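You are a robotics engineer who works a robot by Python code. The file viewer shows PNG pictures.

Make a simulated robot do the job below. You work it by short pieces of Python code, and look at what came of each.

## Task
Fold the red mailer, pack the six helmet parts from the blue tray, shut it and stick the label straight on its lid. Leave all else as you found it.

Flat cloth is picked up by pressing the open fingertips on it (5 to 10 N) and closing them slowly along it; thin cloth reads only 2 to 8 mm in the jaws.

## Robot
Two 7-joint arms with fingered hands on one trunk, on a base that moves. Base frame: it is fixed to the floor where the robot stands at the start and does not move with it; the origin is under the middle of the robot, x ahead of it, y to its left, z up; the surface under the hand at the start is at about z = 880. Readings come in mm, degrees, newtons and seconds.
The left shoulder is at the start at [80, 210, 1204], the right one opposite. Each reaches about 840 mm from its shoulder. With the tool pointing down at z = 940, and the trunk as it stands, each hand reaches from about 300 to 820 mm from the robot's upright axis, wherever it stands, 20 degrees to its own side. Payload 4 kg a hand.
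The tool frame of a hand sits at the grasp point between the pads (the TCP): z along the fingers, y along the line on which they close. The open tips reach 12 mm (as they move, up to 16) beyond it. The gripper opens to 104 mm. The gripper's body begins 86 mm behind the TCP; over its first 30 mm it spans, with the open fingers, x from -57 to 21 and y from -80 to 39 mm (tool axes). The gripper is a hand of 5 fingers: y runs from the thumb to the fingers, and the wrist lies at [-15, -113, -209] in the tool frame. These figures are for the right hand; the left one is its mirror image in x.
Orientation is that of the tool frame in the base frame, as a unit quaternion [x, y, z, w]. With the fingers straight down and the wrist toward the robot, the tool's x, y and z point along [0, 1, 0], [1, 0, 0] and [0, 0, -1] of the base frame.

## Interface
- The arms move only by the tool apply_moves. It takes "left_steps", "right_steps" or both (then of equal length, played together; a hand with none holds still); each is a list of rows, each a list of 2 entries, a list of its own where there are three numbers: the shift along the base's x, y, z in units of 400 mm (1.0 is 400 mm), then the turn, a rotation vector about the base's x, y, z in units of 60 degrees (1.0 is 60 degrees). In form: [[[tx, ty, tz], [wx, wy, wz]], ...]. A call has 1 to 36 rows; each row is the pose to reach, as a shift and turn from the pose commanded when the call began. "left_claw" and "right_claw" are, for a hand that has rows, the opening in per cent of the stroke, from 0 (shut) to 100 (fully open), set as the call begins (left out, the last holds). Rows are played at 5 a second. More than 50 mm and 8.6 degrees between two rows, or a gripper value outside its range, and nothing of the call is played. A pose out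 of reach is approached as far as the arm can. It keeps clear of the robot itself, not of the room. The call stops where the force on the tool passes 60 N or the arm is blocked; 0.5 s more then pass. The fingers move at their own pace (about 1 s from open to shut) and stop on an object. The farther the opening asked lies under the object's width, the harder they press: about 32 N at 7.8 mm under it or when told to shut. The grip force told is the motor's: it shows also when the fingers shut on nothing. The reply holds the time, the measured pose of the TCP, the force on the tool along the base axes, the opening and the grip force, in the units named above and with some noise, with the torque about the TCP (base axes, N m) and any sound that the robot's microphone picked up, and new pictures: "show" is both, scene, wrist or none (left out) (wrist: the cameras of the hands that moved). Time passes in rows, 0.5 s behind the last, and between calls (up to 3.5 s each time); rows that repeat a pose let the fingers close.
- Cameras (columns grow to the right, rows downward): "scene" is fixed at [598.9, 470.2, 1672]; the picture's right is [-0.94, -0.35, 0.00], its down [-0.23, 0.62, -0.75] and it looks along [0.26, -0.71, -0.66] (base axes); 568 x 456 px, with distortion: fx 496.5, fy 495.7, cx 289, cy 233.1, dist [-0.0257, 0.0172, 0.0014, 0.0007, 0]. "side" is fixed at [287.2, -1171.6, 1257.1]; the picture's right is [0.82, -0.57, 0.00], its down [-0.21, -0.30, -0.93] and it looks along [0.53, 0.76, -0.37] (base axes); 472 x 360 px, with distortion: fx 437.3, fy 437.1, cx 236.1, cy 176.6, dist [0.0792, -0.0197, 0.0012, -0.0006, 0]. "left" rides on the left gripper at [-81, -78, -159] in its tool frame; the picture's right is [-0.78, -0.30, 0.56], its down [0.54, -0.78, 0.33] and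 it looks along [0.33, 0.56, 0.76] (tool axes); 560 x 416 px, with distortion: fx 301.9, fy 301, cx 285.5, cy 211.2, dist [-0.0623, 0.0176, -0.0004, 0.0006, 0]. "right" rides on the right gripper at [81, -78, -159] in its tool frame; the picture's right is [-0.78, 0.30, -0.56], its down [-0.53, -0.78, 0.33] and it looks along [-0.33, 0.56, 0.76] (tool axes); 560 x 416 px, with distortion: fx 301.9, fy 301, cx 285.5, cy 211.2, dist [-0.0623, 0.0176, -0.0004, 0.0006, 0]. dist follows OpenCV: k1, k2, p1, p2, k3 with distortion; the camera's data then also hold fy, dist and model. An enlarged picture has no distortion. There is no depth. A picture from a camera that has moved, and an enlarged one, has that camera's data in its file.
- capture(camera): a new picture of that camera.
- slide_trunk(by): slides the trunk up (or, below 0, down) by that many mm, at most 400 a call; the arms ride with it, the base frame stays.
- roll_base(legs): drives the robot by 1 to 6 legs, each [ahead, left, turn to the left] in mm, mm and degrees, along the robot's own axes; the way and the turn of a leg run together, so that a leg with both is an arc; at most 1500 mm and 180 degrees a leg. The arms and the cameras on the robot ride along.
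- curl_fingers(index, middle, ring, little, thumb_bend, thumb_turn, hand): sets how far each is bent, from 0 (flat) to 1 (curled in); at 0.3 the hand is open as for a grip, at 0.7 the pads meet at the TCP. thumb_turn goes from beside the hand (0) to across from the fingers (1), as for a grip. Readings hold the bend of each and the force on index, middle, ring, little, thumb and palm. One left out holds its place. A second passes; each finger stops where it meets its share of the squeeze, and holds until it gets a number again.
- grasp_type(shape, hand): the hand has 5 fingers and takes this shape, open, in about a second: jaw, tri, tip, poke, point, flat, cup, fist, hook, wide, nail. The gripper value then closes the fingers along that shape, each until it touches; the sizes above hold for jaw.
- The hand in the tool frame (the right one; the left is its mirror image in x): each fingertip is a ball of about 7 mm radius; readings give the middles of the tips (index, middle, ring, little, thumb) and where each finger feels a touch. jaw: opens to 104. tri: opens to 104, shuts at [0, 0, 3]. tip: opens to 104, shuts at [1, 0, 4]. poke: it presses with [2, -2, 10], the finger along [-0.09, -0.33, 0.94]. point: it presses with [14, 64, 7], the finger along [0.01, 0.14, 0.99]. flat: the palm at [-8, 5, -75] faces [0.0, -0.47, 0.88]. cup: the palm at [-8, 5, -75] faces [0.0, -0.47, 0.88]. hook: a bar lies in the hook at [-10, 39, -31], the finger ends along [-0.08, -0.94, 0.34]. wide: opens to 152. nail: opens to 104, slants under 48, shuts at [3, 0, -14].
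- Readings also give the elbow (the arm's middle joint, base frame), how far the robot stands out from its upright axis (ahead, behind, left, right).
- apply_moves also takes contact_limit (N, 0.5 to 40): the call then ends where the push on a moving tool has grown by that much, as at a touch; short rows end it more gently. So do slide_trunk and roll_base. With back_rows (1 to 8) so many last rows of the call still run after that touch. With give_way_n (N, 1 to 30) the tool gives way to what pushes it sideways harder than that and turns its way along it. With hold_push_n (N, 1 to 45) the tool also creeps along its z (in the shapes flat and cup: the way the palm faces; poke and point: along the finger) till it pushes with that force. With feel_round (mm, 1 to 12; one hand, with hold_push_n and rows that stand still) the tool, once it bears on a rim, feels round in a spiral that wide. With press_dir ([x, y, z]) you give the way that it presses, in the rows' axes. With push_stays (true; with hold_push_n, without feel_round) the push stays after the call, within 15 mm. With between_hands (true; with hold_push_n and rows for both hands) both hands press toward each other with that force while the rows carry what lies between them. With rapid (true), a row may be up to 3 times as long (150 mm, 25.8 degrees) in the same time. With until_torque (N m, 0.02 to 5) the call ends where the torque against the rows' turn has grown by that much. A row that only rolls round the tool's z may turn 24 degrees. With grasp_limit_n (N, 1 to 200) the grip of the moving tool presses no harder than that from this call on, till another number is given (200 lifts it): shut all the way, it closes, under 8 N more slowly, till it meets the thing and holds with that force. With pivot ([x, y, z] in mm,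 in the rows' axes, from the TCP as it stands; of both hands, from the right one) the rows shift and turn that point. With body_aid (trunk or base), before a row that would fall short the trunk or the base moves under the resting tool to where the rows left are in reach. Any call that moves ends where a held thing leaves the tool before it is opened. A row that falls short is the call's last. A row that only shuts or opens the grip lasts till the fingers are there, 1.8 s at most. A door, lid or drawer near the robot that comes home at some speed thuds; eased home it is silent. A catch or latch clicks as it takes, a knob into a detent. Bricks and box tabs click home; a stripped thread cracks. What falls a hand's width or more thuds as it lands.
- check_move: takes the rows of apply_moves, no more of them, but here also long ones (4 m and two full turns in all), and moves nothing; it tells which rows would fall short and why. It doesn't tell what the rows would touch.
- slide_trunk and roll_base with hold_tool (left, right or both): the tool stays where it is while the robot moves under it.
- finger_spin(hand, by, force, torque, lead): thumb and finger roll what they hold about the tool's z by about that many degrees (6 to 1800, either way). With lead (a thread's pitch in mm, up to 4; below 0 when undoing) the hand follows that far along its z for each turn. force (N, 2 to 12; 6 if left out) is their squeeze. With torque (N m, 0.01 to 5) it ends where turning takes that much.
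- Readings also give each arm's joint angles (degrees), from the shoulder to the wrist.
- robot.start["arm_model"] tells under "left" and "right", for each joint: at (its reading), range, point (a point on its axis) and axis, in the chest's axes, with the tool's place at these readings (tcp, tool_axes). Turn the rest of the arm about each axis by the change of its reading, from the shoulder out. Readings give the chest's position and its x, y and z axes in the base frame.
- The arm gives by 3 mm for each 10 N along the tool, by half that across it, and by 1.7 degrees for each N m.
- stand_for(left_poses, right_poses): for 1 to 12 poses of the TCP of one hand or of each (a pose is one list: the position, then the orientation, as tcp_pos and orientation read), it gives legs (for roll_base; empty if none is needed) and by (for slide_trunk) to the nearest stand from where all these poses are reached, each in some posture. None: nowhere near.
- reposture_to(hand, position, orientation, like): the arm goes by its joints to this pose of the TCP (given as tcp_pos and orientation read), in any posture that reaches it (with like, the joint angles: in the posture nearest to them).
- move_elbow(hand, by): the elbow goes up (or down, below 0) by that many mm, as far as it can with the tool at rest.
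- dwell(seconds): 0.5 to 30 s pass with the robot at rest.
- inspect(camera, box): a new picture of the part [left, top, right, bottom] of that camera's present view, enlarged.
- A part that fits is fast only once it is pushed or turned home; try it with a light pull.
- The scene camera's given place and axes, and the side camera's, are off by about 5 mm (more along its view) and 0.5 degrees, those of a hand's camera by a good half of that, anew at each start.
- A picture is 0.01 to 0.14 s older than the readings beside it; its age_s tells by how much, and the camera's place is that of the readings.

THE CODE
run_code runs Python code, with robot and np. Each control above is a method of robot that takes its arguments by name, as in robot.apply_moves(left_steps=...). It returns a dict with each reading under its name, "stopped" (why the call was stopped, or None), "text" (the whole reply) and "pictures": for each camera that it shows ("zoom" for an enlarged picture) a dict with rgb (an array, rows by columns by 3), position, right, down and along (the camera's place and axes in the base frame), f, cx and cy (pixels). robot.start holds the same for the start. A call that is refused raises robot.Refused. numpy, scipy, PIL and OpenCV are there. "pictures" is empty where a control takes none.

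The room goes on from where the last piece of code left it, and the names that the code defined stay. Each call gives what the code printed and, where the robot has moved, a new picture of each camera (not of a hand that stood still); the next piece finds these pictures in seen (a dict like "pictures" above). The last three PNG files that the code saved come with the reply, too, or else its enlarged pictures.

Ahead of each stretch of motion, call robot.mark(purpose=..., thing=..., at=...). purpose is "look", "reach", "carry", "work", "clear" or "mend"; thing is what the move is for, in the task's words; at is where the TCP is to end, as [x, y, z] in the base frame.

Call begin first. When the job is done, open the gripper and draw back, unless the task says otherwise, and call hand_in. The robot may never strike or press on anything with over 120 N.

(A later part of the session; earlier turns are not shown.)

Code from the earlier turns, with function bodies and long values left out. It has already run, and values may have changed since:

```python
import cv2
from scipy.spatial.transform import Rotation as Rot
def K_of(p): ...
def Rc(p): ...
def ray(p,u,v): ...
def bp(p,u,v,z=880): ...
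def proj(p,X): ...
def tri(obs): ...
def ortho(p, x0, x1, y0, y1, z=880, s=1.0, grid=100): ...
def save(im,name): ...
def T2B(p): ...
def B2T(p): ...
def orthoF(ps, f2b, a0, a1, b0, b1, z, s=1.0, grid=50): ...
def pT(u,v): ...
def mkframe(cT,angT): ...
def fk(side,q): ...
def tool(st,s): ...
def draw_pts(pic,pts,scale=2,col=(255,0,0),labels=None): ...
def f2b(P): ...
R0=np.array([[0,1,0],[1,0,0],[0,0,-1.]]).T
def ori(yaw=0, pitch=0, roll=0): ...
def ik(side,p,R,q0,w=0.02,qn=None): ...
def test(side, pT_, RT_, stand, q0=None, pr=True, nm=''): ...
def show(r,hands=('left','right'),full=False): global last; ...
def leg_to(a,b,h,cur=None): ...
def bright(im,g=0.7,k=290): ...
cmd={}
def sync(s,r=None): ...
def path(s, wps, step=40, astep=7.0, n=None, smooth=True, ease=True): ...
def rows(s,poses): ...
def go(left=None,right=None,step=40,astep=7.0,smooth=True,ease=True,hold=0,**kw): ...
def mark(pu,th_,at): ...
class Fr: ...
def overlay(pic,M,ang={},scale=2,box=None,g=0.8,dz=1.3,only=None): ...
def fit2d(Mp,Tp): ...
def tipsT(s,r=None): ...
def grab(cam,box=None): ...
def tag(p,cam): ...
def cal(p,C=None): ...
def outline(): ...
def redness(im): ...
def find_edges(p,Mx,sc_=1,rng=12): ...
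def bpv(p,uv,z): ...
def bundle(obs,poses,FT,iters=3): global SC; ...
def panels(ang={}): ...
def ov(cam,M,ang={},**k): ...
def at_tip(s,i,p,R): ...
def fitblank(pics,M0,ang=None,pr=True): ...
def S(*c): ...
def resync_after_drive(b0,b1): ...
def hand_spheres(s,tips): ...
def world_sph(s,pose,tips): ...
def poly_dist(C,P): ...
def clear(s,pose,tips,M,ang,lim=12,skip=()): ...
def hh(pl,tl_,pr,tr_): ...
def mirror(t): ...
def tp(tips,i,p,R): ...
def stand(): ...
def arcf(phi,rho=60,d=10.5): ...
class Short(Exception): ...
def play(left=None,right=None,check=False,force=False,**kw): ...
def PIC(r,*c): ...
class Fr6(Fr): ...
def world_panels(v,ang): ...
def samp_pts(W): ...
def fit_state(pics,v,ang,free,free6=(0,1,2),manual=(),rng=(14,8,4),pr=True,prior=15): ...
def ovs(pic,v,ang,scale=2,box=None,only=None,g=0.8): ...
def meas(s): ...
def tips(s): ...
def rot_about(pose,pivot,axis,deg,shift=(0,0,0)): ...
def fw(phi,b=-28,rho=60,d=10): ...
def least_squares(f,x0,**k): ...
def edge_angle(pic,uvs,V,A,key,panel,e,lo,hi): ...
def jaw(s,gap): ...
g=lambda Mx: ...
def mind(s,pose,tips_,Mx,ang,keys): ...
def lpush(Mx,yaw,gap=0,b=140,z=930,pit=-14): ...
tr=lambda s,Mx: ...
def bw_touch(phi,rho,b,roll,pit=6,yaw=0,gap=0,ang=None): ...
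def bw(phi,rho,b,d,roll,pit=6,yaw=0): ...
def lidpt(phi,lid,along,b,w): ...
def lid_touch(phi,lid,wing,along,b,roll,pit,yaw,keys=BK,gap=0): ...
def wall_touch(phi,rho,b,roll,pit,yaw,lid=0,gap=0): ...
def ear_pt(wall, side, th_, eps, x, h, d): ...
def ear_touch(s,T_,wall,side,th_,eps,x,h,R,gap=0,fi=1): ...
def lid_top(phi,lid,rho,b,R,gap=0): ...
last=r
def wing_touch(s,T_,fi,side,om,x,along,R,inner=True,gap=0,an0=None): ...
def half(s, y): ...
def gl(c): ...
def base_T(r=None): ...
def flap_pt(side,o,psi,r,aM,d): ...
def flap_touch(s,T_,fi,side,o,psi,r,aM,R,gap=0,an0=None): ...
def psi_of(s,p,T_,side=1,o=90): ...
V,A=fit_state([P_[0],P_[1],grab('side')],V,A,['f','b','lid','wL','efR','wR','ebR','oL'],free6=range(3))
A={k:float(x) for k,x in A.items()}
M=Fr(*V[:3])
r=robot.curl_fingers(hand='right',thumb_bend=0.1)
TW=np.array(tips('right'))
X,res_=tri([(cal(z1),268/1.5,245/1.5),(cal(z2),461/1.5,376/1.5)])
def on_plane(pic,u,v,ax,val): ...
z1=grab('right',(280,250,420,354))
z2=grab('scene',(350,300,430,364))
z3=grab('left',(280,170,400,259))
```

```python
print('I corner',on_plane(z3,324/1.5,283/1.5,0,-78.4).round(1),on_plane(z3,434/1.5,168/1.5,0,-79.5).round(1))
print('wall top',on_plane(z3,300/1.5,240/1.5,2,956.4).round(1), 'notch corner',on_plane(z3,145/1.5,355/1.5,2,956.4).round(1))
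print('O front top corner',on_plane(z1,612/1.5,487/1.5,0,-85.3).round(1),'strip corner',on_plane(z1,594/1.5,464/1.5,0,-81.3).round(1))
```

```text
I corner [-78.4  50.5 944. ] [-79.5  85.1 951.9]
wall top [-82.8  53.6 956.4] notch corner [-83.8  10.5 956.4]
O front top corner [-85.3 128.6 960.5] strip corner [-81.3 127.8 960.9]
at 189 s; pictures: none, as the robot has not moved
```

```python
A['iL']=103; A['f']=91
nI=M.R@np.array([0,-np.sin(np.radians(9)),np.cos(np.radians(9))]); tT=tipsT('right'); piv=tT[0]*0.5+tT[1]*0.5
def pivpose(base,dg,dl,lift=0,sh=(0,0,0)):
    q=rot_about(base,piv,nI,dg); return rot_about(q,piv,q[1][:,0],-dl,shift=np.array([0,0,lift])+M.R@np.array(sh,float))
PV=((10,0,2),(25,-5,3),(40,-10,3),(48,-11,3),(56,-9,3),(64,-4,3),(72,0,3),(80,0,3))
for dg,dl,lf in PV:
    q=pivpose(meas('right'),dg,dl); e=Rot.from_matrix(q[1]@R0.T).as_euler('ZXY',degrees=True)
    print(dg,'ypr',np.round([e[0],-e[2],e[1]]),'thumb',M.inv(q[0]+q[1]@TW[4]).round(0),clear('right',q,TW,M,A,lim=16))
    test('right',q[0],q[1],stand(),last['right_joint angles'])
```

```text
10 ypr [17.  8.  2.] thumb [-33. 198. 947.] ['iL-idxT -5', 'iL-midT -2', 'iL-ringT 1']
 right err 0 0 [  5.  29. -51.  94.   1. -73.  34.] elbow [-280. -740. 1014.] wrist [-116. -524. 1142.]
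25 ypr [32.  4.  4.] thumb [-62. 182. 956.] ['iL-idxT -5', 'iL-midT -2', 'iL-ringT 2']
 right err 0 0 [ 11.  33. -48.  91.  22. -72.  11.] elbow [-267. -756. 1023.] wrist [ -73. -567. 1155.]
40 ypr [47.  0.  6.] thumb [-87. 157. 963.] ['iL-idxT -4', 'iL-midT -2', 'iL-ringT 3']
 right err 0 0 [ 10.  38. -41.  83.  39. -76. -10.] elbow [-243. -756. 1038.] wrist [ -23. -595. 1165.]
48 ypr [55.  0.  6.] thumb [-97. 142. 963.] ['f-thT 12', 'f-th 14', 'efL-thT 12', 'efL-th 15', 'oL-thT 8', 'oL-th 12', 'sL-thT 11', 'sL-th 12', 'iL-idxT -4', 'iL-midT -2', 'iL-ringT 3']
 right err 0 0 [  9.  41. -37.  77.  45. -78. -21.] elbow [-233. -752. 1045.] wrist [   1. -607. 1164.]
56 ypr [63.  3.  7.] thumb [-105.  127.  956.] ['f-th 11', 'f-thT 12', 'efL-th 12', 'efL-thT 12', 'oL-th 10', 'oL-thT 11', 'sL-th 10', 'sL-thT 14', 'iL-idxT -5', 'iL-midT -2', 'iL-ringT 3']
 right err 0 0 [  8.  41. -33.  72.  51. -78. -34.] elbow [-231. -749. 1046.] wrist [  21. -625. 1154.]
64 ypr [71. 10.  8.] thumb [-110.  111.  942.] ['f-th 11', 'iL-idxT -5', 'iL-midT -2', 'iL-ringT 3']
 right err 0 0 [  7.  41. -27.  66.  58. -79. -49.] elbow [-232. -744. 1045.] wrist [  39. -649. 1134.]
72 ypr [79. 15.  8.] thumb [-111.   94.  931.] ['f-th 12', 'iL-idxT -5', 'iL-midT -2', 'iL-ringT 3']
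 right err 0 0 [  5.  43. -22.  57.  64. -82. -62.] elbow [-222. -737. 1052.] wrist [  63. -666. 1114.]
80 ypr [87. 16.  8.] thumb [-112.   77.  928.] ['f-th 12', 'iL-idxT -5', 'iL-midT -2', 'iL-ringT 3']
 right err 0 0 [  1.  49. -15.  45.  64. -87. -73.] elbow [-199. -721. 1072.] wrist [  94. -668. 1109.]
at 189 s; pictures: none, as the robot has not moved
```

```python
PV=((10,0,2),(25,-4,3),(40,-9,3.5),(48,-10,3.5),(56,-8,3.5),(64,-4,3.5))
base_c=cmd['right']
W_=[pivpose(base_c,*x) for x in PV]
mark('mend','red mailer: thumb to the front wall, to free the ear',W_[-1][0])
r=go(right=W_,step=15,astep=6); cmd['right']=W_[-1]
show(r); TW=np.array(tips('right')); print(r['right_bend'],TW.round(1)); print(M.inv(tipsT('right')).round(1))
P_=PIC(r,'scene','right')
V,A=fit_state([P_[0],P_[1],grab('side')],V,A,['f','b','lid','wL','efR','wR','ebR','oL'],free6=range(3)); A={k:float(x) for k,x in A.items()}; M=Fr(*V[:3])
save(ovs(P_[0],V,A,scale=3,box=(230,220,480,456)),'a.png'); save(ovs(P_[1],V,A,scale=2,only=('iL','oL','f','b','sL')),'b.png')
```

```text
off right [ 0.9 -2.7  5.2] ang 0.9
t 192.7 stopped None {}
  right T [  47.  -502.6  948.7] yaw,pitch,roll [71.6  8.7  7.8] F [0.5 1.3 5.7] gap 115.8 grip 5.0 ff [9.3, 0.0, 0.0, 0.0, 0.0, 0.0] elbow [-221. -779. 1057.] q [ 15.  44. -42.  68.  66. -74. -45.]
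t 192.7 stopped None {}
  left T [  84.6 -383.5 1158.8] yaw,pitch,roll [-93.9   0.3   0. ] F [ 0.6  0.1 10. ] gap 0.0 grip 32.3 ff [24.1, 3.0, 1.2, 0.6, 29.1, 0.0] elbow [-141. -170. 1225.] q [  22.   82.  -47.   52.   91. -102.  -63.]
  right T [  47.  -502.6  948.7] yaw,pitch,roll [71.6  8.7  7.8] F [0.5 1.3 5.7] gap 115.8 grip 5.0 ff [9.3, 0.0, 0.0, 0.0, 0.0, 0.0] elbow [-221. -779. 1057.] q [ 15.  44. -42.  68.  66. -74. -45.]
[0.32, 0.27, 0.35, 0.35, 0.01, 1.0] [[  8.9  55.9   4.5]
 [ -1.   62.9   3.1]
 [-28.4  53.3  -0.4]
 [-42.3  52.  -16.5]
 [-12.  -73.   -6.2]]
[[  13.6   87.3  953.9]
 [  16.6   75.5  955. ]
 [  -2.    53.   953.3]
 [ -10.8   39.2  967. ]
 [-114.5  111.9  942.2]]
pose [ 143.9 -459.2   91.2    0.5    0.     0. ] {'f': 92.7, 'efL': 90.5, 'efR': -6.3, 'b': 86.7, 'lid': 5.4, 'wL': -6.0, 'tuck': -2.0, 'ebL': 85.0, 'wR': 2.1, 'ebR': -1.7, 'oL': 87.9, 'iL': 103.0} [123, 51, 89] med 0.53
at 193 s; pictures: scene, right, side, a.png, b.png
```

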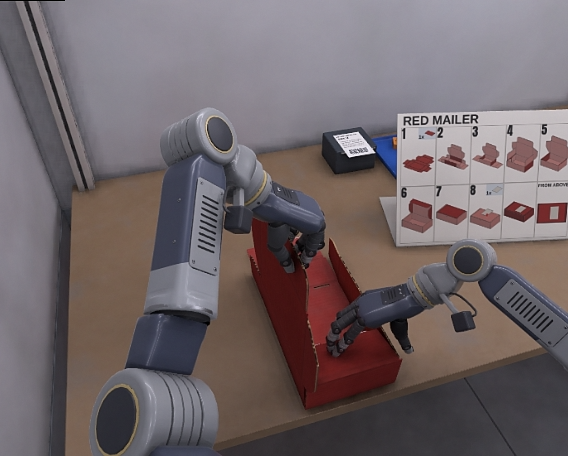

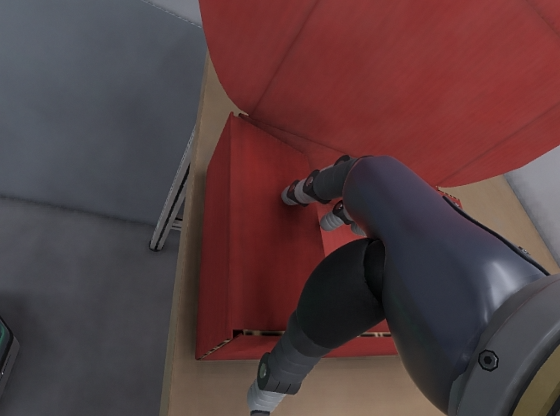

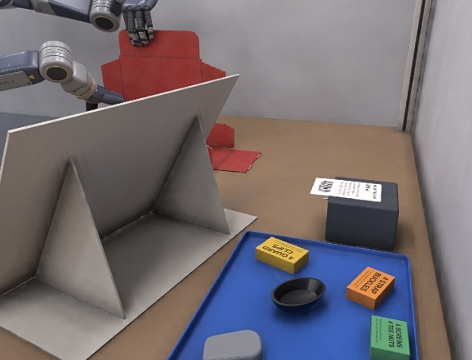

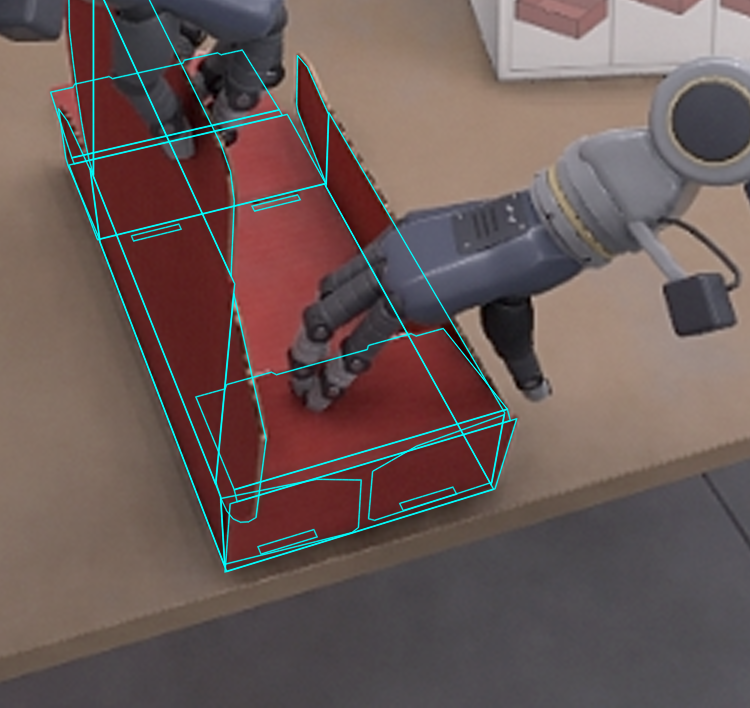

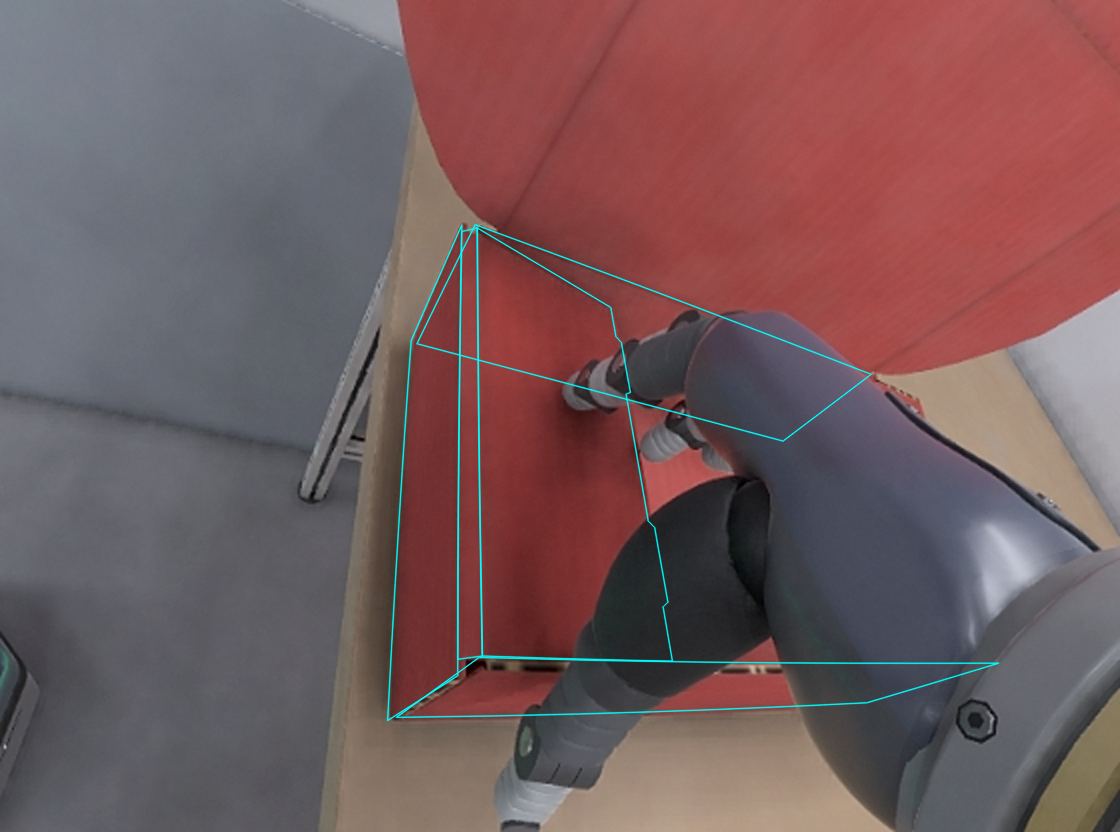

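```python
r=robot.curl_fingers(hand='right',thumb_bend=0.35); show(r,('right',))
TW=np.array(tips('right')); print(r['right_bend'],TW.round(1)); print(M.inv(tipsT('right')).round(1))
z2=grab('right',(170,230,420,416)); save(cv2.resize(bright(z2['rgb']),None,fx=1.5,fy=1.5),'a.png')
```

```text
t 193.9 stopped None {}
  right T [  47.5 -502.7  948.8] yaw,pitch,roll [71.7  8.9  7.7] F [ 1.9 -1.6  6.7] gap 94.9 grip 7.0 ff [9.5, 0.1, 0.1, 0.0, 4.4, 0.0] elbow [-221. -779. 1057.] q [ 15.  44. -42.  68.  67. -74. -46.]
[0.31, 0.27, 0.35, 0.35, 0.39, 1.0] [[  9.6  57.3   3.6]
 [ -1.   62.9   3.1]
 [-28.4  53.3  -0.4]
 [-42.3  52.  -16.5]
 [ -6.9 -51.2   2.2]]
[[ 15.3  86.4 955.3]
 [ 16.9  74.5 955.3]
 [ -1.7  52.  953.5]
 [-10.6  38.3 967.2]
 [-90.7 108.9 937.9]]
at 194 s; pictures: scene, right, side, a.png
```

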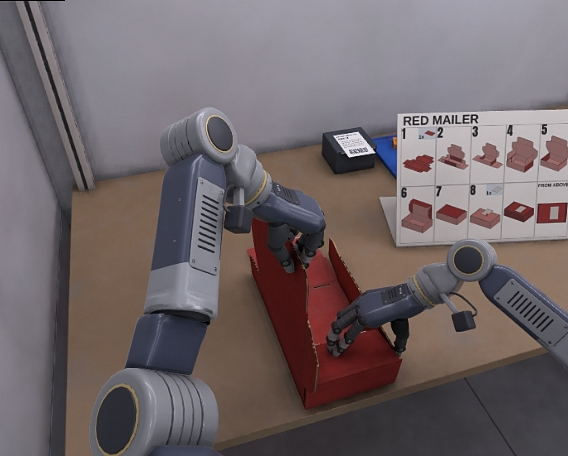

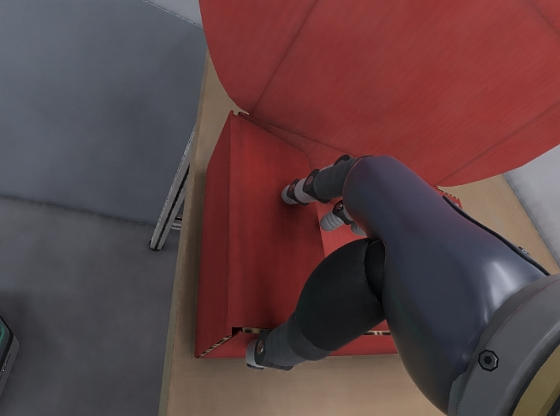

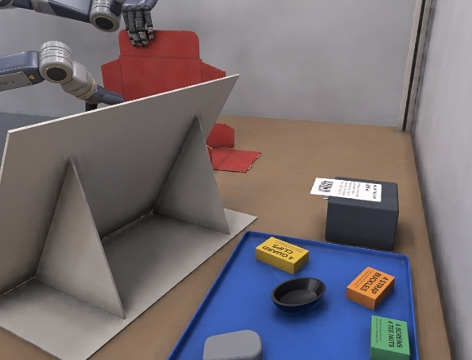

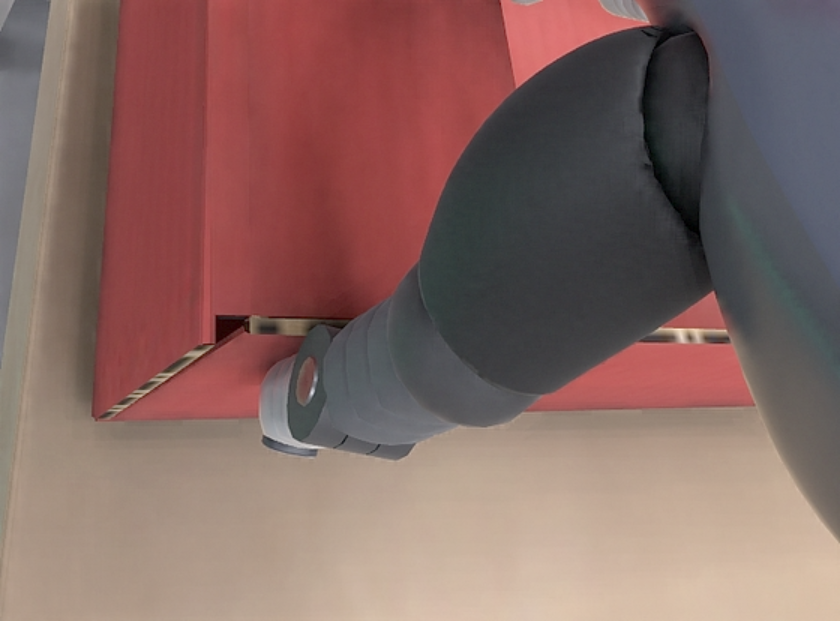

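```python
hp=M([0,127,959]); ax=M.R@np.array([1.,0,0]); base_c=cmd['right']
def hingepose(dpsi,sh=(0,0,0)): return rot_about(base_c,hp,ax,dpsi,shift=M.R@np.array(sh,float))
q=hingepose(-22,(0,-4,0)); print(M.inv(q[0]+TW@q[1].T).round(0), hh(cmd['left'],jaw('left',0),q,TW))
mark('mend','red mailer: inner wall eased up to free the ear',q[0])
r=go(right=[q],astep=5); cmd['right']=q
show(r); print(M.inv(tipsT('right')).round(1))
z2=grab('right',(150,100,400,286)); z3=grab('left',(280,150,420,254)); z1=grab('scene',(290,290,430,402))
save(cv2.resize(bright(z1['rgb']),None,fx=1.5,fy=1.5),'a.png'); save(cv2.resize(bright(z2['rgb']),None,fx=1.5,fy=1.5),'b.png'); save(cv2.resize(bright(z3['rgb']),None,fx=1.5,fy=1.5),'c.png')
```

```text
[[ 18.  83. 964.]
 [ 20.  72. 969.]
 [  1.  51. 976.]
 [ -7.  43. 994.]
 [-88.  98. 942.]] mid/palm 134
t 195.6 stopped None {}
  right T [  56.  -502.3  957.7] yaw,pitch,roll [ 71.3  15.3 -13.5] F [-0.1 -3.1  1.3] gap 86.7 grip 2.9 ff [1.7, 0.0, 0.0, 0.0, 4.4, 0.0] elbow [-275. -782. 1023.] q [ 21.  33. -45.  84.  55. -63. -55.]
t 195.6 stopped None {}
  left T [  85.  -381.9 1158.9] yaw,pitch,roll [-93.9   0.2   0.1] F [ 1.5 -0.3  7.2] gap 0.0 grip 31.4 ff [22.7, 2.5, 1.0, 0.9, 27.5, 0.1] elbow [-141. -170. 1225.] q [  22.   82.  -47.   52.   91. -102.  -63.]
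  right T [  56.  -502.3  957.7] yaw,pitch,roll [ 71.3  15.3 -13.5] F [-0.1 -3.1  1.3] gap 86.7 grip 2.9 ff [1.7, 0.0, 0.0, 0.0, 4.4, 0.0] elbow [-275. -782. 1023.] q [ 21.  33. -45.  84.  55. -63. -55.]
[[  8.6  82.  963.3]
 [ 16.4  70.9 970.5]
 [ -1.2  48.6 978.4]
 [ -9.7  41.1 996.4]
 [-87.9  98.8 941.7]]
at 196 s; pictures: scene, right, side, a.png, b.png, c.png
```

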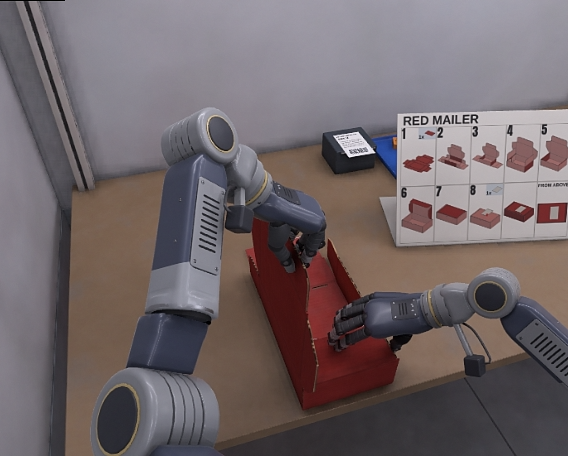

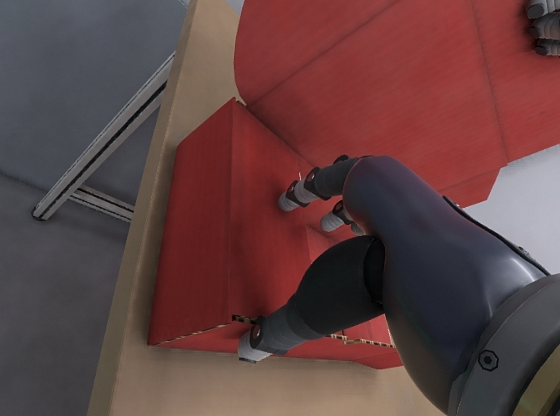

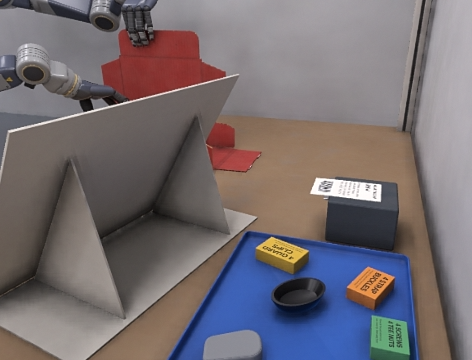

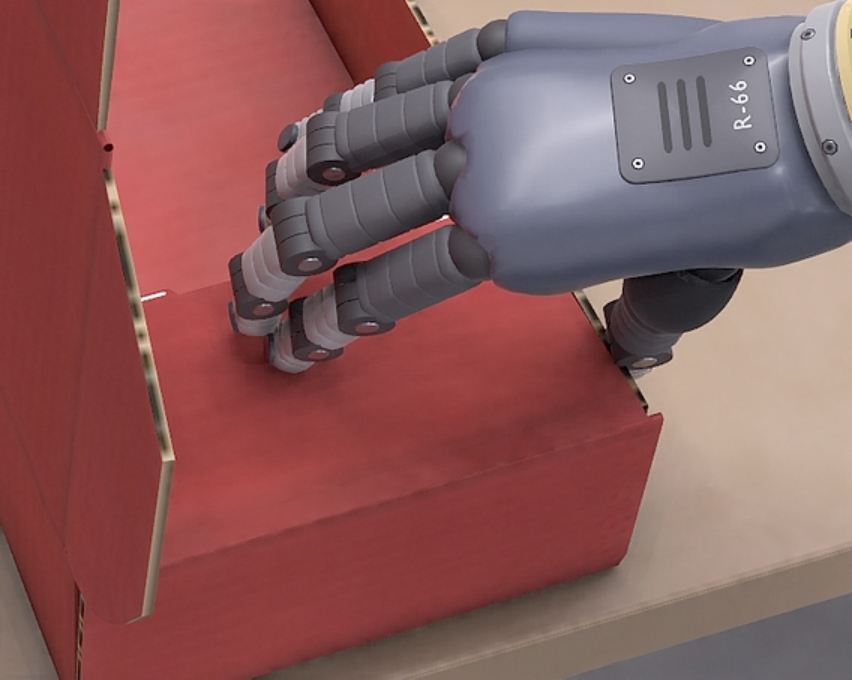

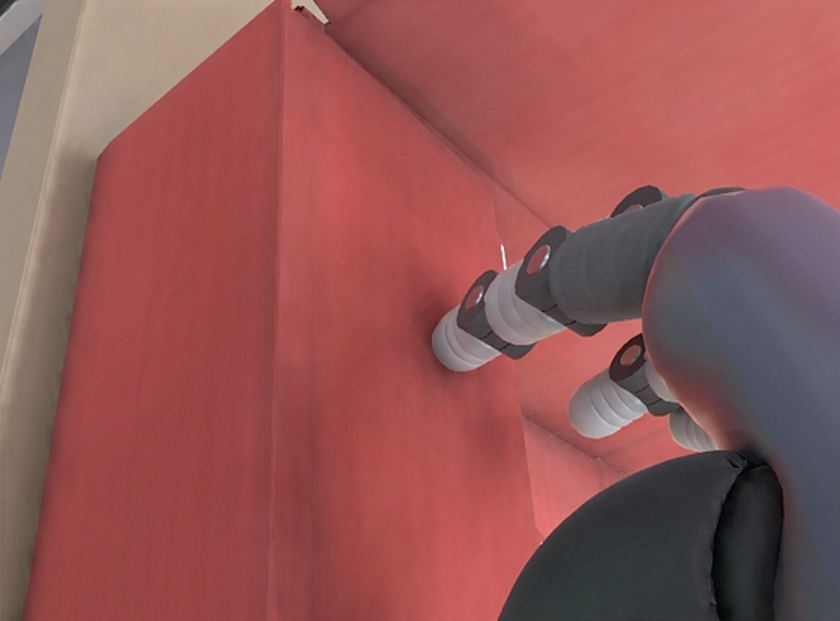

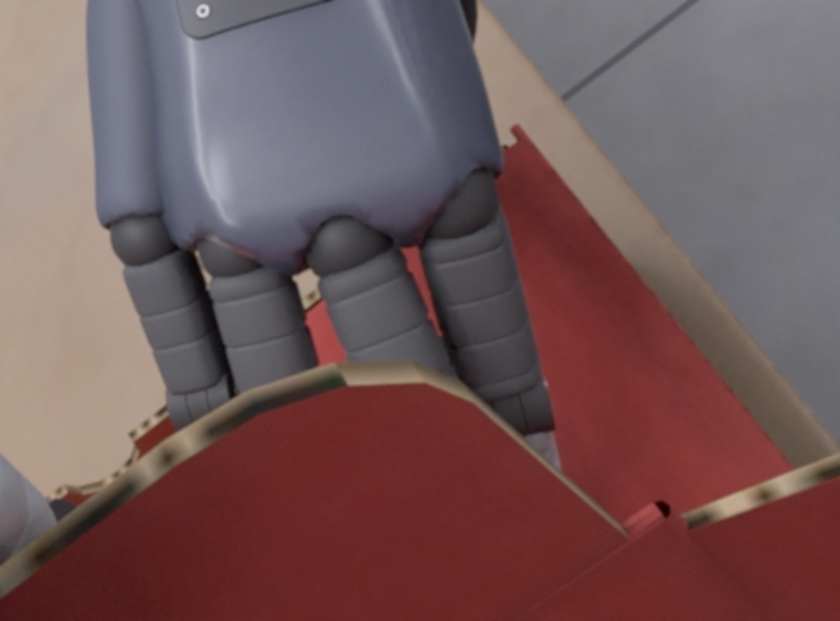

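```python
q=hingepose(-27,(-8,-5,0))
mark('mend','red mailer: front ear let spring back',q[0])
r=go(right=[q],step=5,astep=4,hold=1); cmd['right']=q
show(r); print(M.inv(tipsT('right')).round(1))
P_=PIC(r,'scene','right'); A['iL']=85;A['f']=88
V,A=fit_state([P_[0],P_[1],grab('side')],V,A,['f','b','lid','wL','efR','wR','ebR','oL'],free6=range(3)); A={k:float(x) for k,x in A.items()}; M=Fr(*V[:3])
z2=grab('right',(170,230,420,416)); z1=grab('scene',(290,290,430,402))
save(cv2.resize(bright(z1['rgb']),None,fx=1.5,fy=1.5),'a.png'); save(cv2.resize(bright(z2['rgb']),None,fx=1.5,fy=1.5),'b.png'); save(ovs(P_[1],V,A,scale=2,only=('iL','oL','f','b','sL')),'c.png')
```

```text
t 196.5 stopped None {}
  right T [  56.6 -508.7  961.2] yaw,pitch,roll [ 71.1  16.8 -17.9] F [-0.4  0.7  0.9] gap 80.6 grip 1.2 ff [1.6, 0.0, 0.0, 0.0, 0.3, 0.1] elbow [-287. -786. 1022.] q [ 24.  31. -47.  86.  55. -60. -59.]
t 196.5 stopped None {}
  left T [  85.5 -381.4 1158.4] yaw,pitch,roll [-94.1   0.2   0.1] F [1.1 0.4 6.8] gap 0.0 grip 32.2 ff [22.2, 2.4, 1.2, 1.4, 27.6, 0.0] elbow [-141. -170. 1225.] q [  22.   82.  -47.   52.   91. -102.  -63.]
  right T [  56.6 -508.7  961.2] yaw,pitch,roll [ 71.1  16.8 -17.9] F [-0.4  0.7  0.9] gap 80.6 grip 1.2 ff [1.6, 0.0, 0.0, 0.0, 0.3, 0.1] elbow [-287. -786. 1022.] q [ 24.  31. -47.  86.  55. -60. -59.]
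[[   2.2   82.1  967.2]
 [  10.1   71.6  975.3]
 [  -7.5   50.   985. ]
 [ -16.    43.9 1003.5]
 [ -89.3   96.3  945. ]]
pose [ 143.4 -450.4   90.6    0.5    0.     0. ] {'f': 88.0, 'efL': 90.5, 'efR': -7.4, 'b': 88.1, 'lid': 6.3, 'wL': -4.9, 'tuck': -2.0, 'ebL': 85.0, 'wR': 0.8, 'ebR': -1.9, 'oL': 88.9, 'iL': 85.0} [118, 87, 89] med 0.59
at 197 s; pictures: scene, right, side, a.png, b.png, c.png
```

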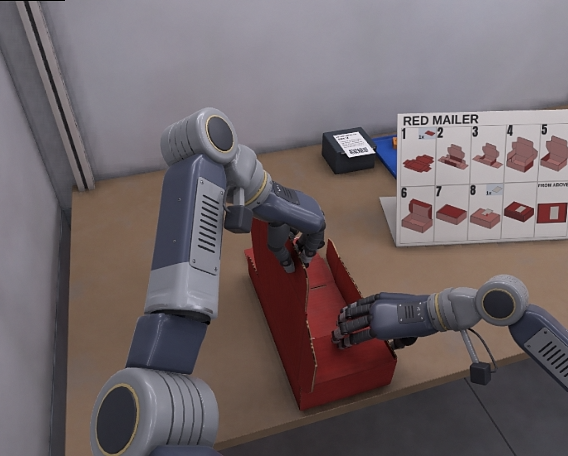

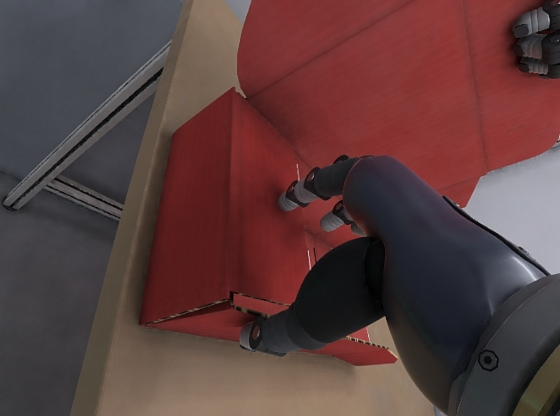

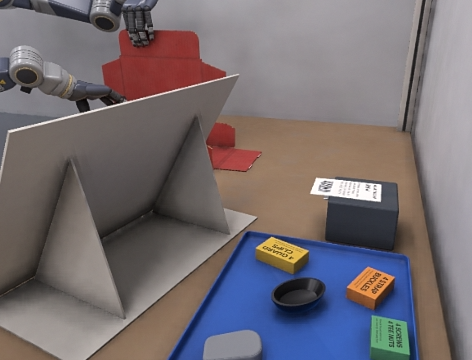

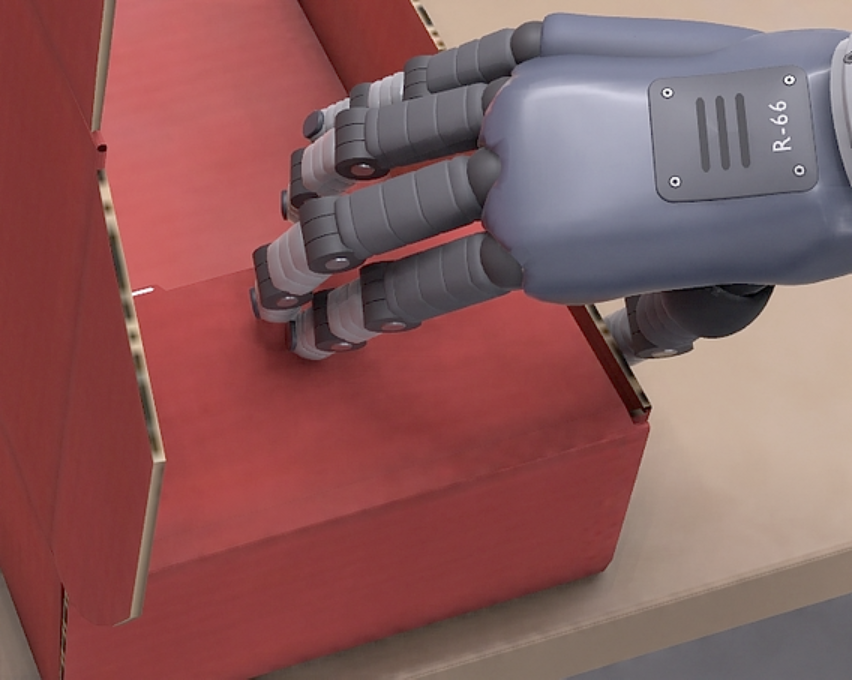

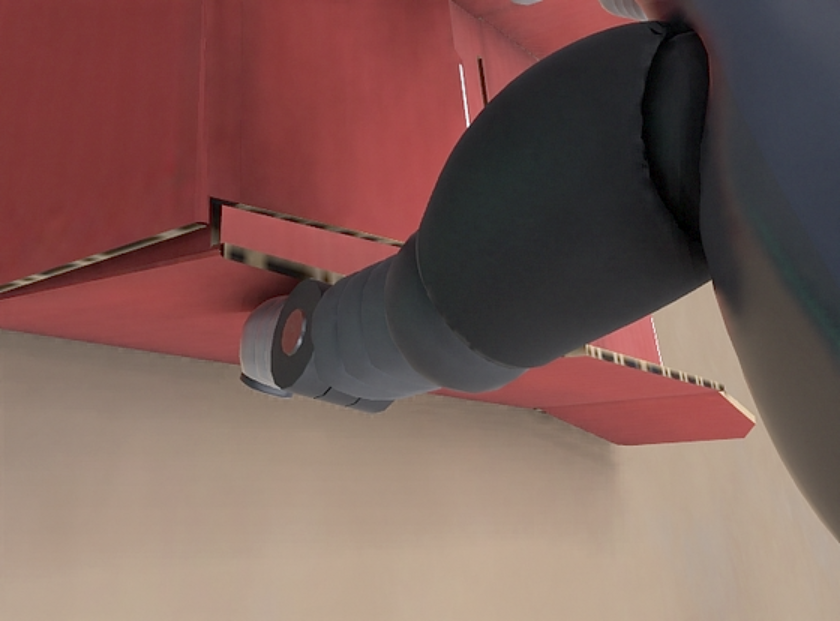

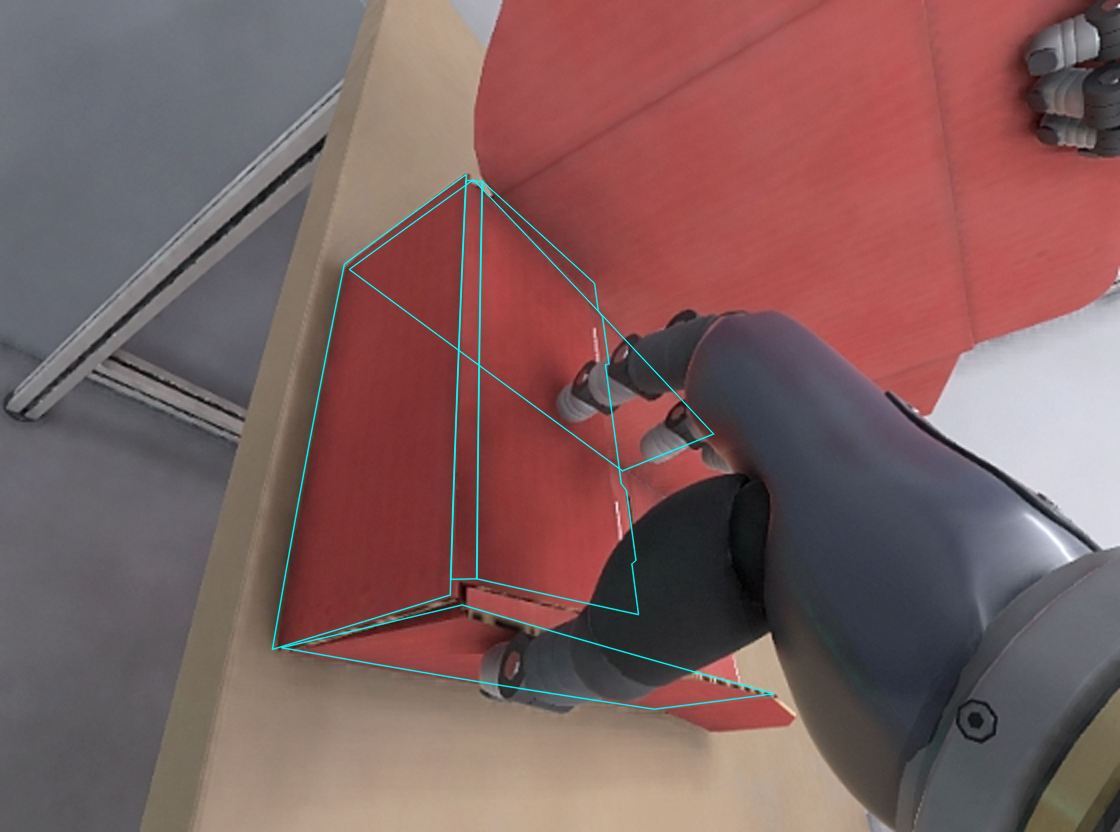

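```python
ti=tipsT('right')[0]; ax=M.R@np.array([1.,0,0]); base_c=cmd['right']; TW=np.array(tips('right'))
qa=rot_about(base_c,ti,ax,8,shift=M.R@np.array([1.5,-1,-12.])); qb=rot_about(base_c,ti,ax,18,shift=M.R@np.array([1.5,0,-29.]))
print(M.inv(qb[0]+TW@qb[1].T).round(0))
mark('work','red mailer: near inner wall, rolled down',qb[0])
r=go(right=[qa,qb],step=7,astep=4); cmd['right']=qb
show(r); print(M.inv(tipsT('right')).round(1))
P_=PIC(r,'scene','right'); A['iL']=120;A['f']=87
V,A=fit_state([P_[0],P_[1],grab('side')],V,A,['f','b','lid','wL','efR','wR','ebR','oL'],free6=range(3)); A={k:float(x) for k,x in A.items()}; M=Fr(*V[:3])
z1=grab('scene',(290,290,430,402))
save(cv2.resize(bright(z1['rgb']),None,fx=1.5,fy=1.5),'a.png'); save(ovs(P_[1],V,A,scale=2,only=('iL','oL','f','b','sL')),'c.png')
```

```text
[[ -5.  84. 936.]
 [  3.  71. 940.]
 [-14.  48. 943.]
 [-23.  36. 959.]
 [-96. 103. 919.]]
t 198.3 stopped stopped in row 6 (right hand): the held thing left the tool; the commanded pose is now the measured one {}
  right T [  56.  -508.8  937.8] yaw,pitch,roll [71.8 12.  -2.1] F [1.1 0.1 3. ] gap 80.5 grip 1.9 ff [3.4, 0.0, 0.0, 0.0, 0.4, 0.0] elbow [-250. -784. 1039.] q [ 19.  39. -44.  74.  62. -68. -52.]
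  !! stopped in row 6 (right hand): the held thing left the tool; the commanded pose is now the measured one
t 198.3 stopped stopped in row 6 (right hand): the held thing left the tool; the commanded pose is now the measured one {}
  left T [  85.5 -381.6 1158.3] yaw,pitch,roll [-94.1   0.2  -0. ] F [1.2 0.4 6.4] gap 0.0 grip 32.0 ff [22.8, 2.8, 1.0, 1.6, 28.5, 0.0] elbow [-141. -170. 1225.] q [  22.   82.  -47.   52.   91. -102.  -63.]
  right T [  56.  -508.8  937.8] yaw,pitch,roll [71.8 12.  -2.1] F [1.1 0.1 3. ] gap 80.5 grip 1.9 ff [3.4, 0.0, 0.0, 0.0, 0.4, 0.0] elbow [-250. -784. 1039.] q [ 19.  39. -44.  74.  62. -68. -52.]
[[ -7.6  80.6 942.5]
 [  0.2  68.3 947.4]
 [-17.1  44.7 950.3]
 [-25.8  33.6 966.3]
 [-98.9  99.9 924. ]]
pose [ 143.4 -450.3   90.6    0.5    0.     0. ] {'f': 87.8, 'efL': 90.5, 'efR': -5.7, 'b': 88.1, 'lid': 6.1, 'wL': -4.9, 'tuck': -2.0, 'ebL': 85.0, 'wR': 1.6, 'ebR': -1.5, 'oL': 90.7, 'iL': 120.0} [115, 57, 90] med 0.45
at 198 s; pictures: scene, right, side, a.png, c.png
```

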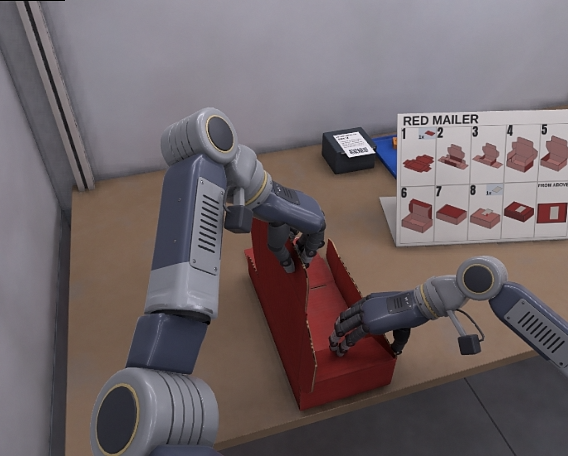

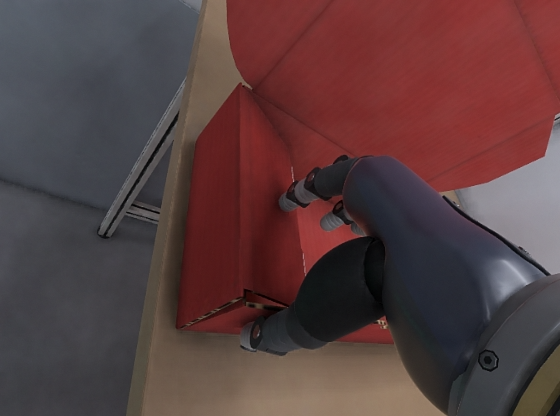

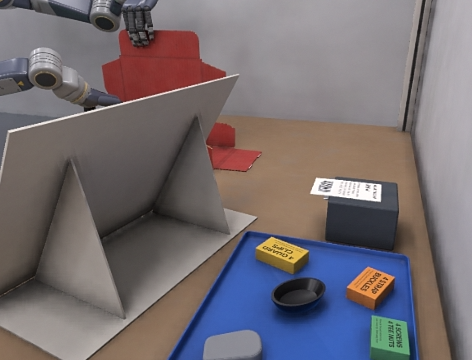

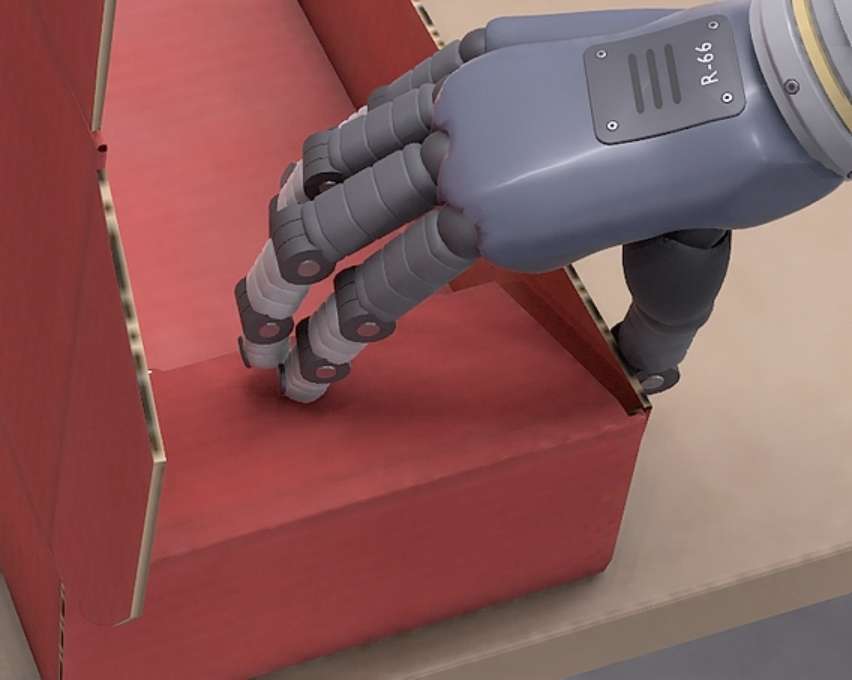

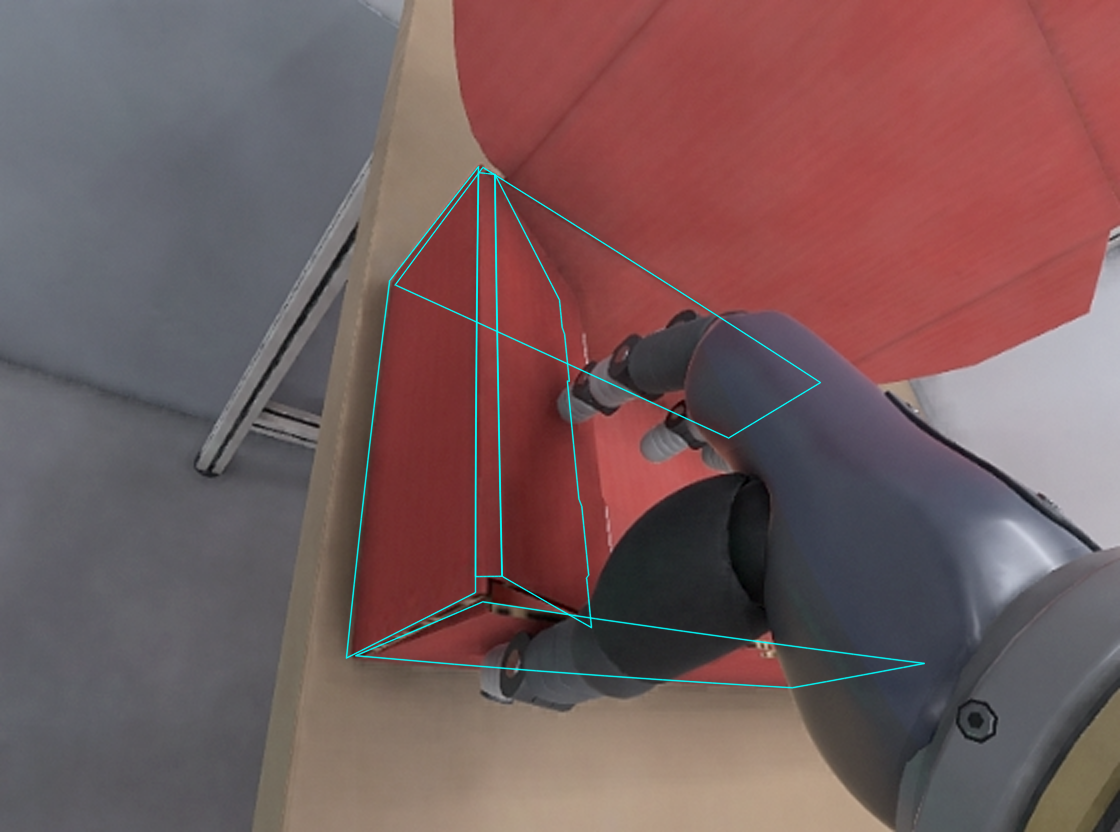

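```python
sync('right'); print(r.get('left_still pressing with'))
A['iL']=114
mark('work','red mailer: near side wall, grip for the squeeze',meas('right')[0])
r=robot.curl_fingers(hand='right',thumb_bend=0.1); show(r)
TW=np.array(tips('right')); print(r['right_bend'],TW.round(1)); print(M.inv(tipsT('right')).round(1))
ti=tipsT('right')[0]
PB=((60,10),(48,6),(36,6),(22,7),(9,6))
W_=[]
for yaw,pit in PB:
    q=tp(TW,0,ti+[0,0,-1.5],ori(yaw,pit,-1)); W_.append(q)
    print(yaw,'thumb',M.inv(q[0]+q[1]@TW[4]).round(0),clear('right',q,TW,M,A,lim=16))
go(right=W_,step=15,astep=6,check=True)
```

```text
8
t 199.1 stopped None {}
  left T [  85.5 -381.5 1158.3] yaw,pitch,roll [-94.1   0.2  -0. ] F [1.6 0.3 7.4] gap 0.0 grip 32.1 ff [22.8, 2.8, 1.0, 1.5, 28.5, 0.1] elbow [-141. -170. 1225.] q [  22.   82.  -47.   52.   91. -102.  -63.]
  right T [  56.  -508.6  937.4] yaw,pitch,roll [71.8 11.9 -2.1] F [0.2 0.5 2.8] gap 104.9 grip 1.8 ff [3.4, 0.1, 0.1, 0.0, 0.0, 0.0] elbow [-249. -787. 1040.] q [ 19.  39. -44.  74.  62. -68. -52.]
[0.36, 0.28, 0.35, 0.35, 0.27, 0.99] [[  7.3  51.9   4.3]
 [ -0.1  62.6   3.5]
 [-28.4  53.3  -0.4]
 [-42.3  52.  -16.5]
 [ -3.6 -68.3  -1.4]]
[[  -6.    78.5  943.6]
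 [   1.4   68.2  946.9]
 [ -17.1   44.7  949.8]
 [ -25.7   33.6  965.8]
 [-122.2  105.8  924.8]]
60 thumb [-114.  130.  927.] ['f-th 9', 'efL-th 10', 'oL-th 11', 'sL-th 14', 'iL-idxT -6', 'iL-midT 2', 'iL-idx 3']
48 thumb [-102.  152.  935.] ['f-th 11', 'efL-th 11', 'oL-th 10', 'sL-th 12', 'iL-idxT -6', 'iL-midT 1', 'iL-idx 4']
36 thumb [-85. 170. 935.] ['iL-idxT -6', 'iL-midT 1', 'iL-idx 3']
22 thumb [-60. 186. 933.] ['iL-idxT -6', 'iL-midT 1', 'iL-idx 3']
9 thumb [-34. 196. 935.] ['iL-idxT -6', 'iL-midT 1', 'iL-ringT 2']
14 rows: every row is in reach
at 199 s; pictures: scene, right, side
```

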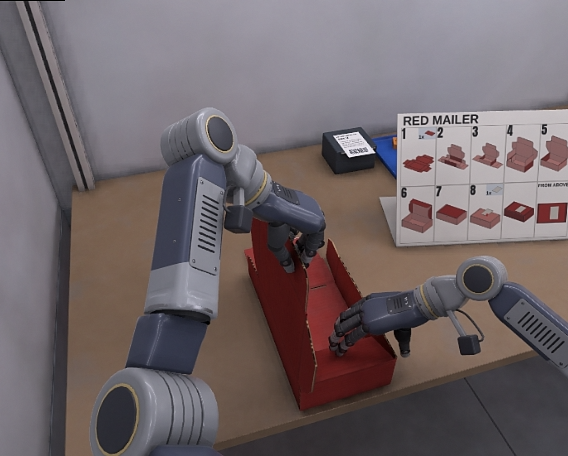

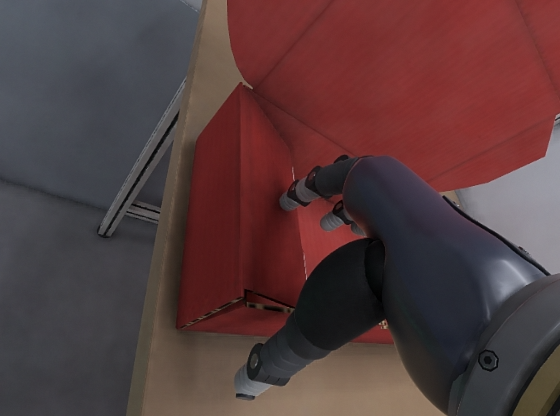

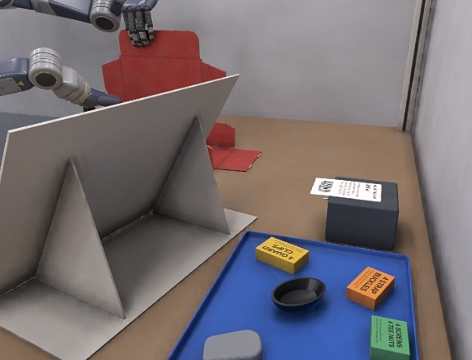

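```python
W_[-1]=tp(TW,0,ti+[0,0,-1.5],ori(3,5,0))
print(clear('right',W_[-1],TW,M,A,lim=25))
r=go(right=W_,step=15,astep=6.5)
show(r); TW=np.array(tips('right')); print(r['right_bend'],TW.round(1)); print(M.inv(tipsT('right')).round(1))
P_=PIC(r,'scene','right')
V,A=fit_state([P_[0],P_[1],grab('side')],V,A,['f','b','lid','wL','efR','wR','ebR','oL'],free6=range(3)); A={k:float(x) for k,x in A.items()}; M=Fr(*V[:3])
save(ovs(P_[1],V,A,scale=2,only=('iL','oL','f','b','sL')),'c.png')
```

```text
['f-litT 23', 'iL-idxT -6', 'iL-ringT -0', 'iL-midT 0']
t 202.3 stopped None {}
  right T [  14.1 -465.7  942.2] yaw,pitch,roll [ 2.7  5.2 -0.2] F [ 0.9 -1.1  2.1] gap 105.5 grip 2.0 ff [3.2, 0.1, 0.0, 0.0, 0.0, 0.0] elbow [-271. -712. 1013.] q [ -6.  30. -44.  90. -10. -83.  47.]
t 202.3 stopped None {}
  left T [  85.4 -381.1 1158.3] yaw,pitch,roll [-94.1   0.2  -0. ] F [1.  1.3 6.1] gap 0.0 grip 32.0 ff [22.6, 2.6, 1.2, 1.6, 28.6, 0.0] elbow [-141. -170. 1225.] q [  22.   82.  -47.   52.   91. -102.  -63.]
  right T [  14.1 -465.7  942.2] yaw,pitch,roll [ 2.7  5.2 -0.2] F [ 0.9 -1.1  2.1] gap 105.5 grip 2.0 ff [3.2, 0.1, 0.0, 0.0, 0.0, 0.0] elbow [-271. -712. 1013.] q [ -6.  30. -44.  90. -10. -83.  47.]
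[0.36, 0.28, 0.35, 0.35, 0.24, 0.99] [[  7.3  51.9   4.3]
 [ -0.1  62.6   3.5]
 [-28.4  53.3  -0.4]
 [-42.3  52.  -16.5]
 [ -3.6 -68.3  -1.4]]
[[ -4.9  77.7 942.6]
 [-11.9  66.8 944.4]
 [-40.5  75.4 947.5]
 [-54.4  77.7 963.5]
 [-20.1 197.4 937.4]]
pose [ 144.  -450.2   90.5    0.5    0.     0. ] {'f': 87.8, 'efL': 90.5, 'efR': -6.6, 'b': 91.3, 'lid': 1.8, 'wL': -5.7, 'tuck': -2.0, 'ebL': 85.0, 'wR': -2.0, 'ebR': -1.4, 'oL': 107.0, 'iL': 114.0} [95, 92, 89] med 0.51
at 202 s; pictures: scene, right, side, c.png
```

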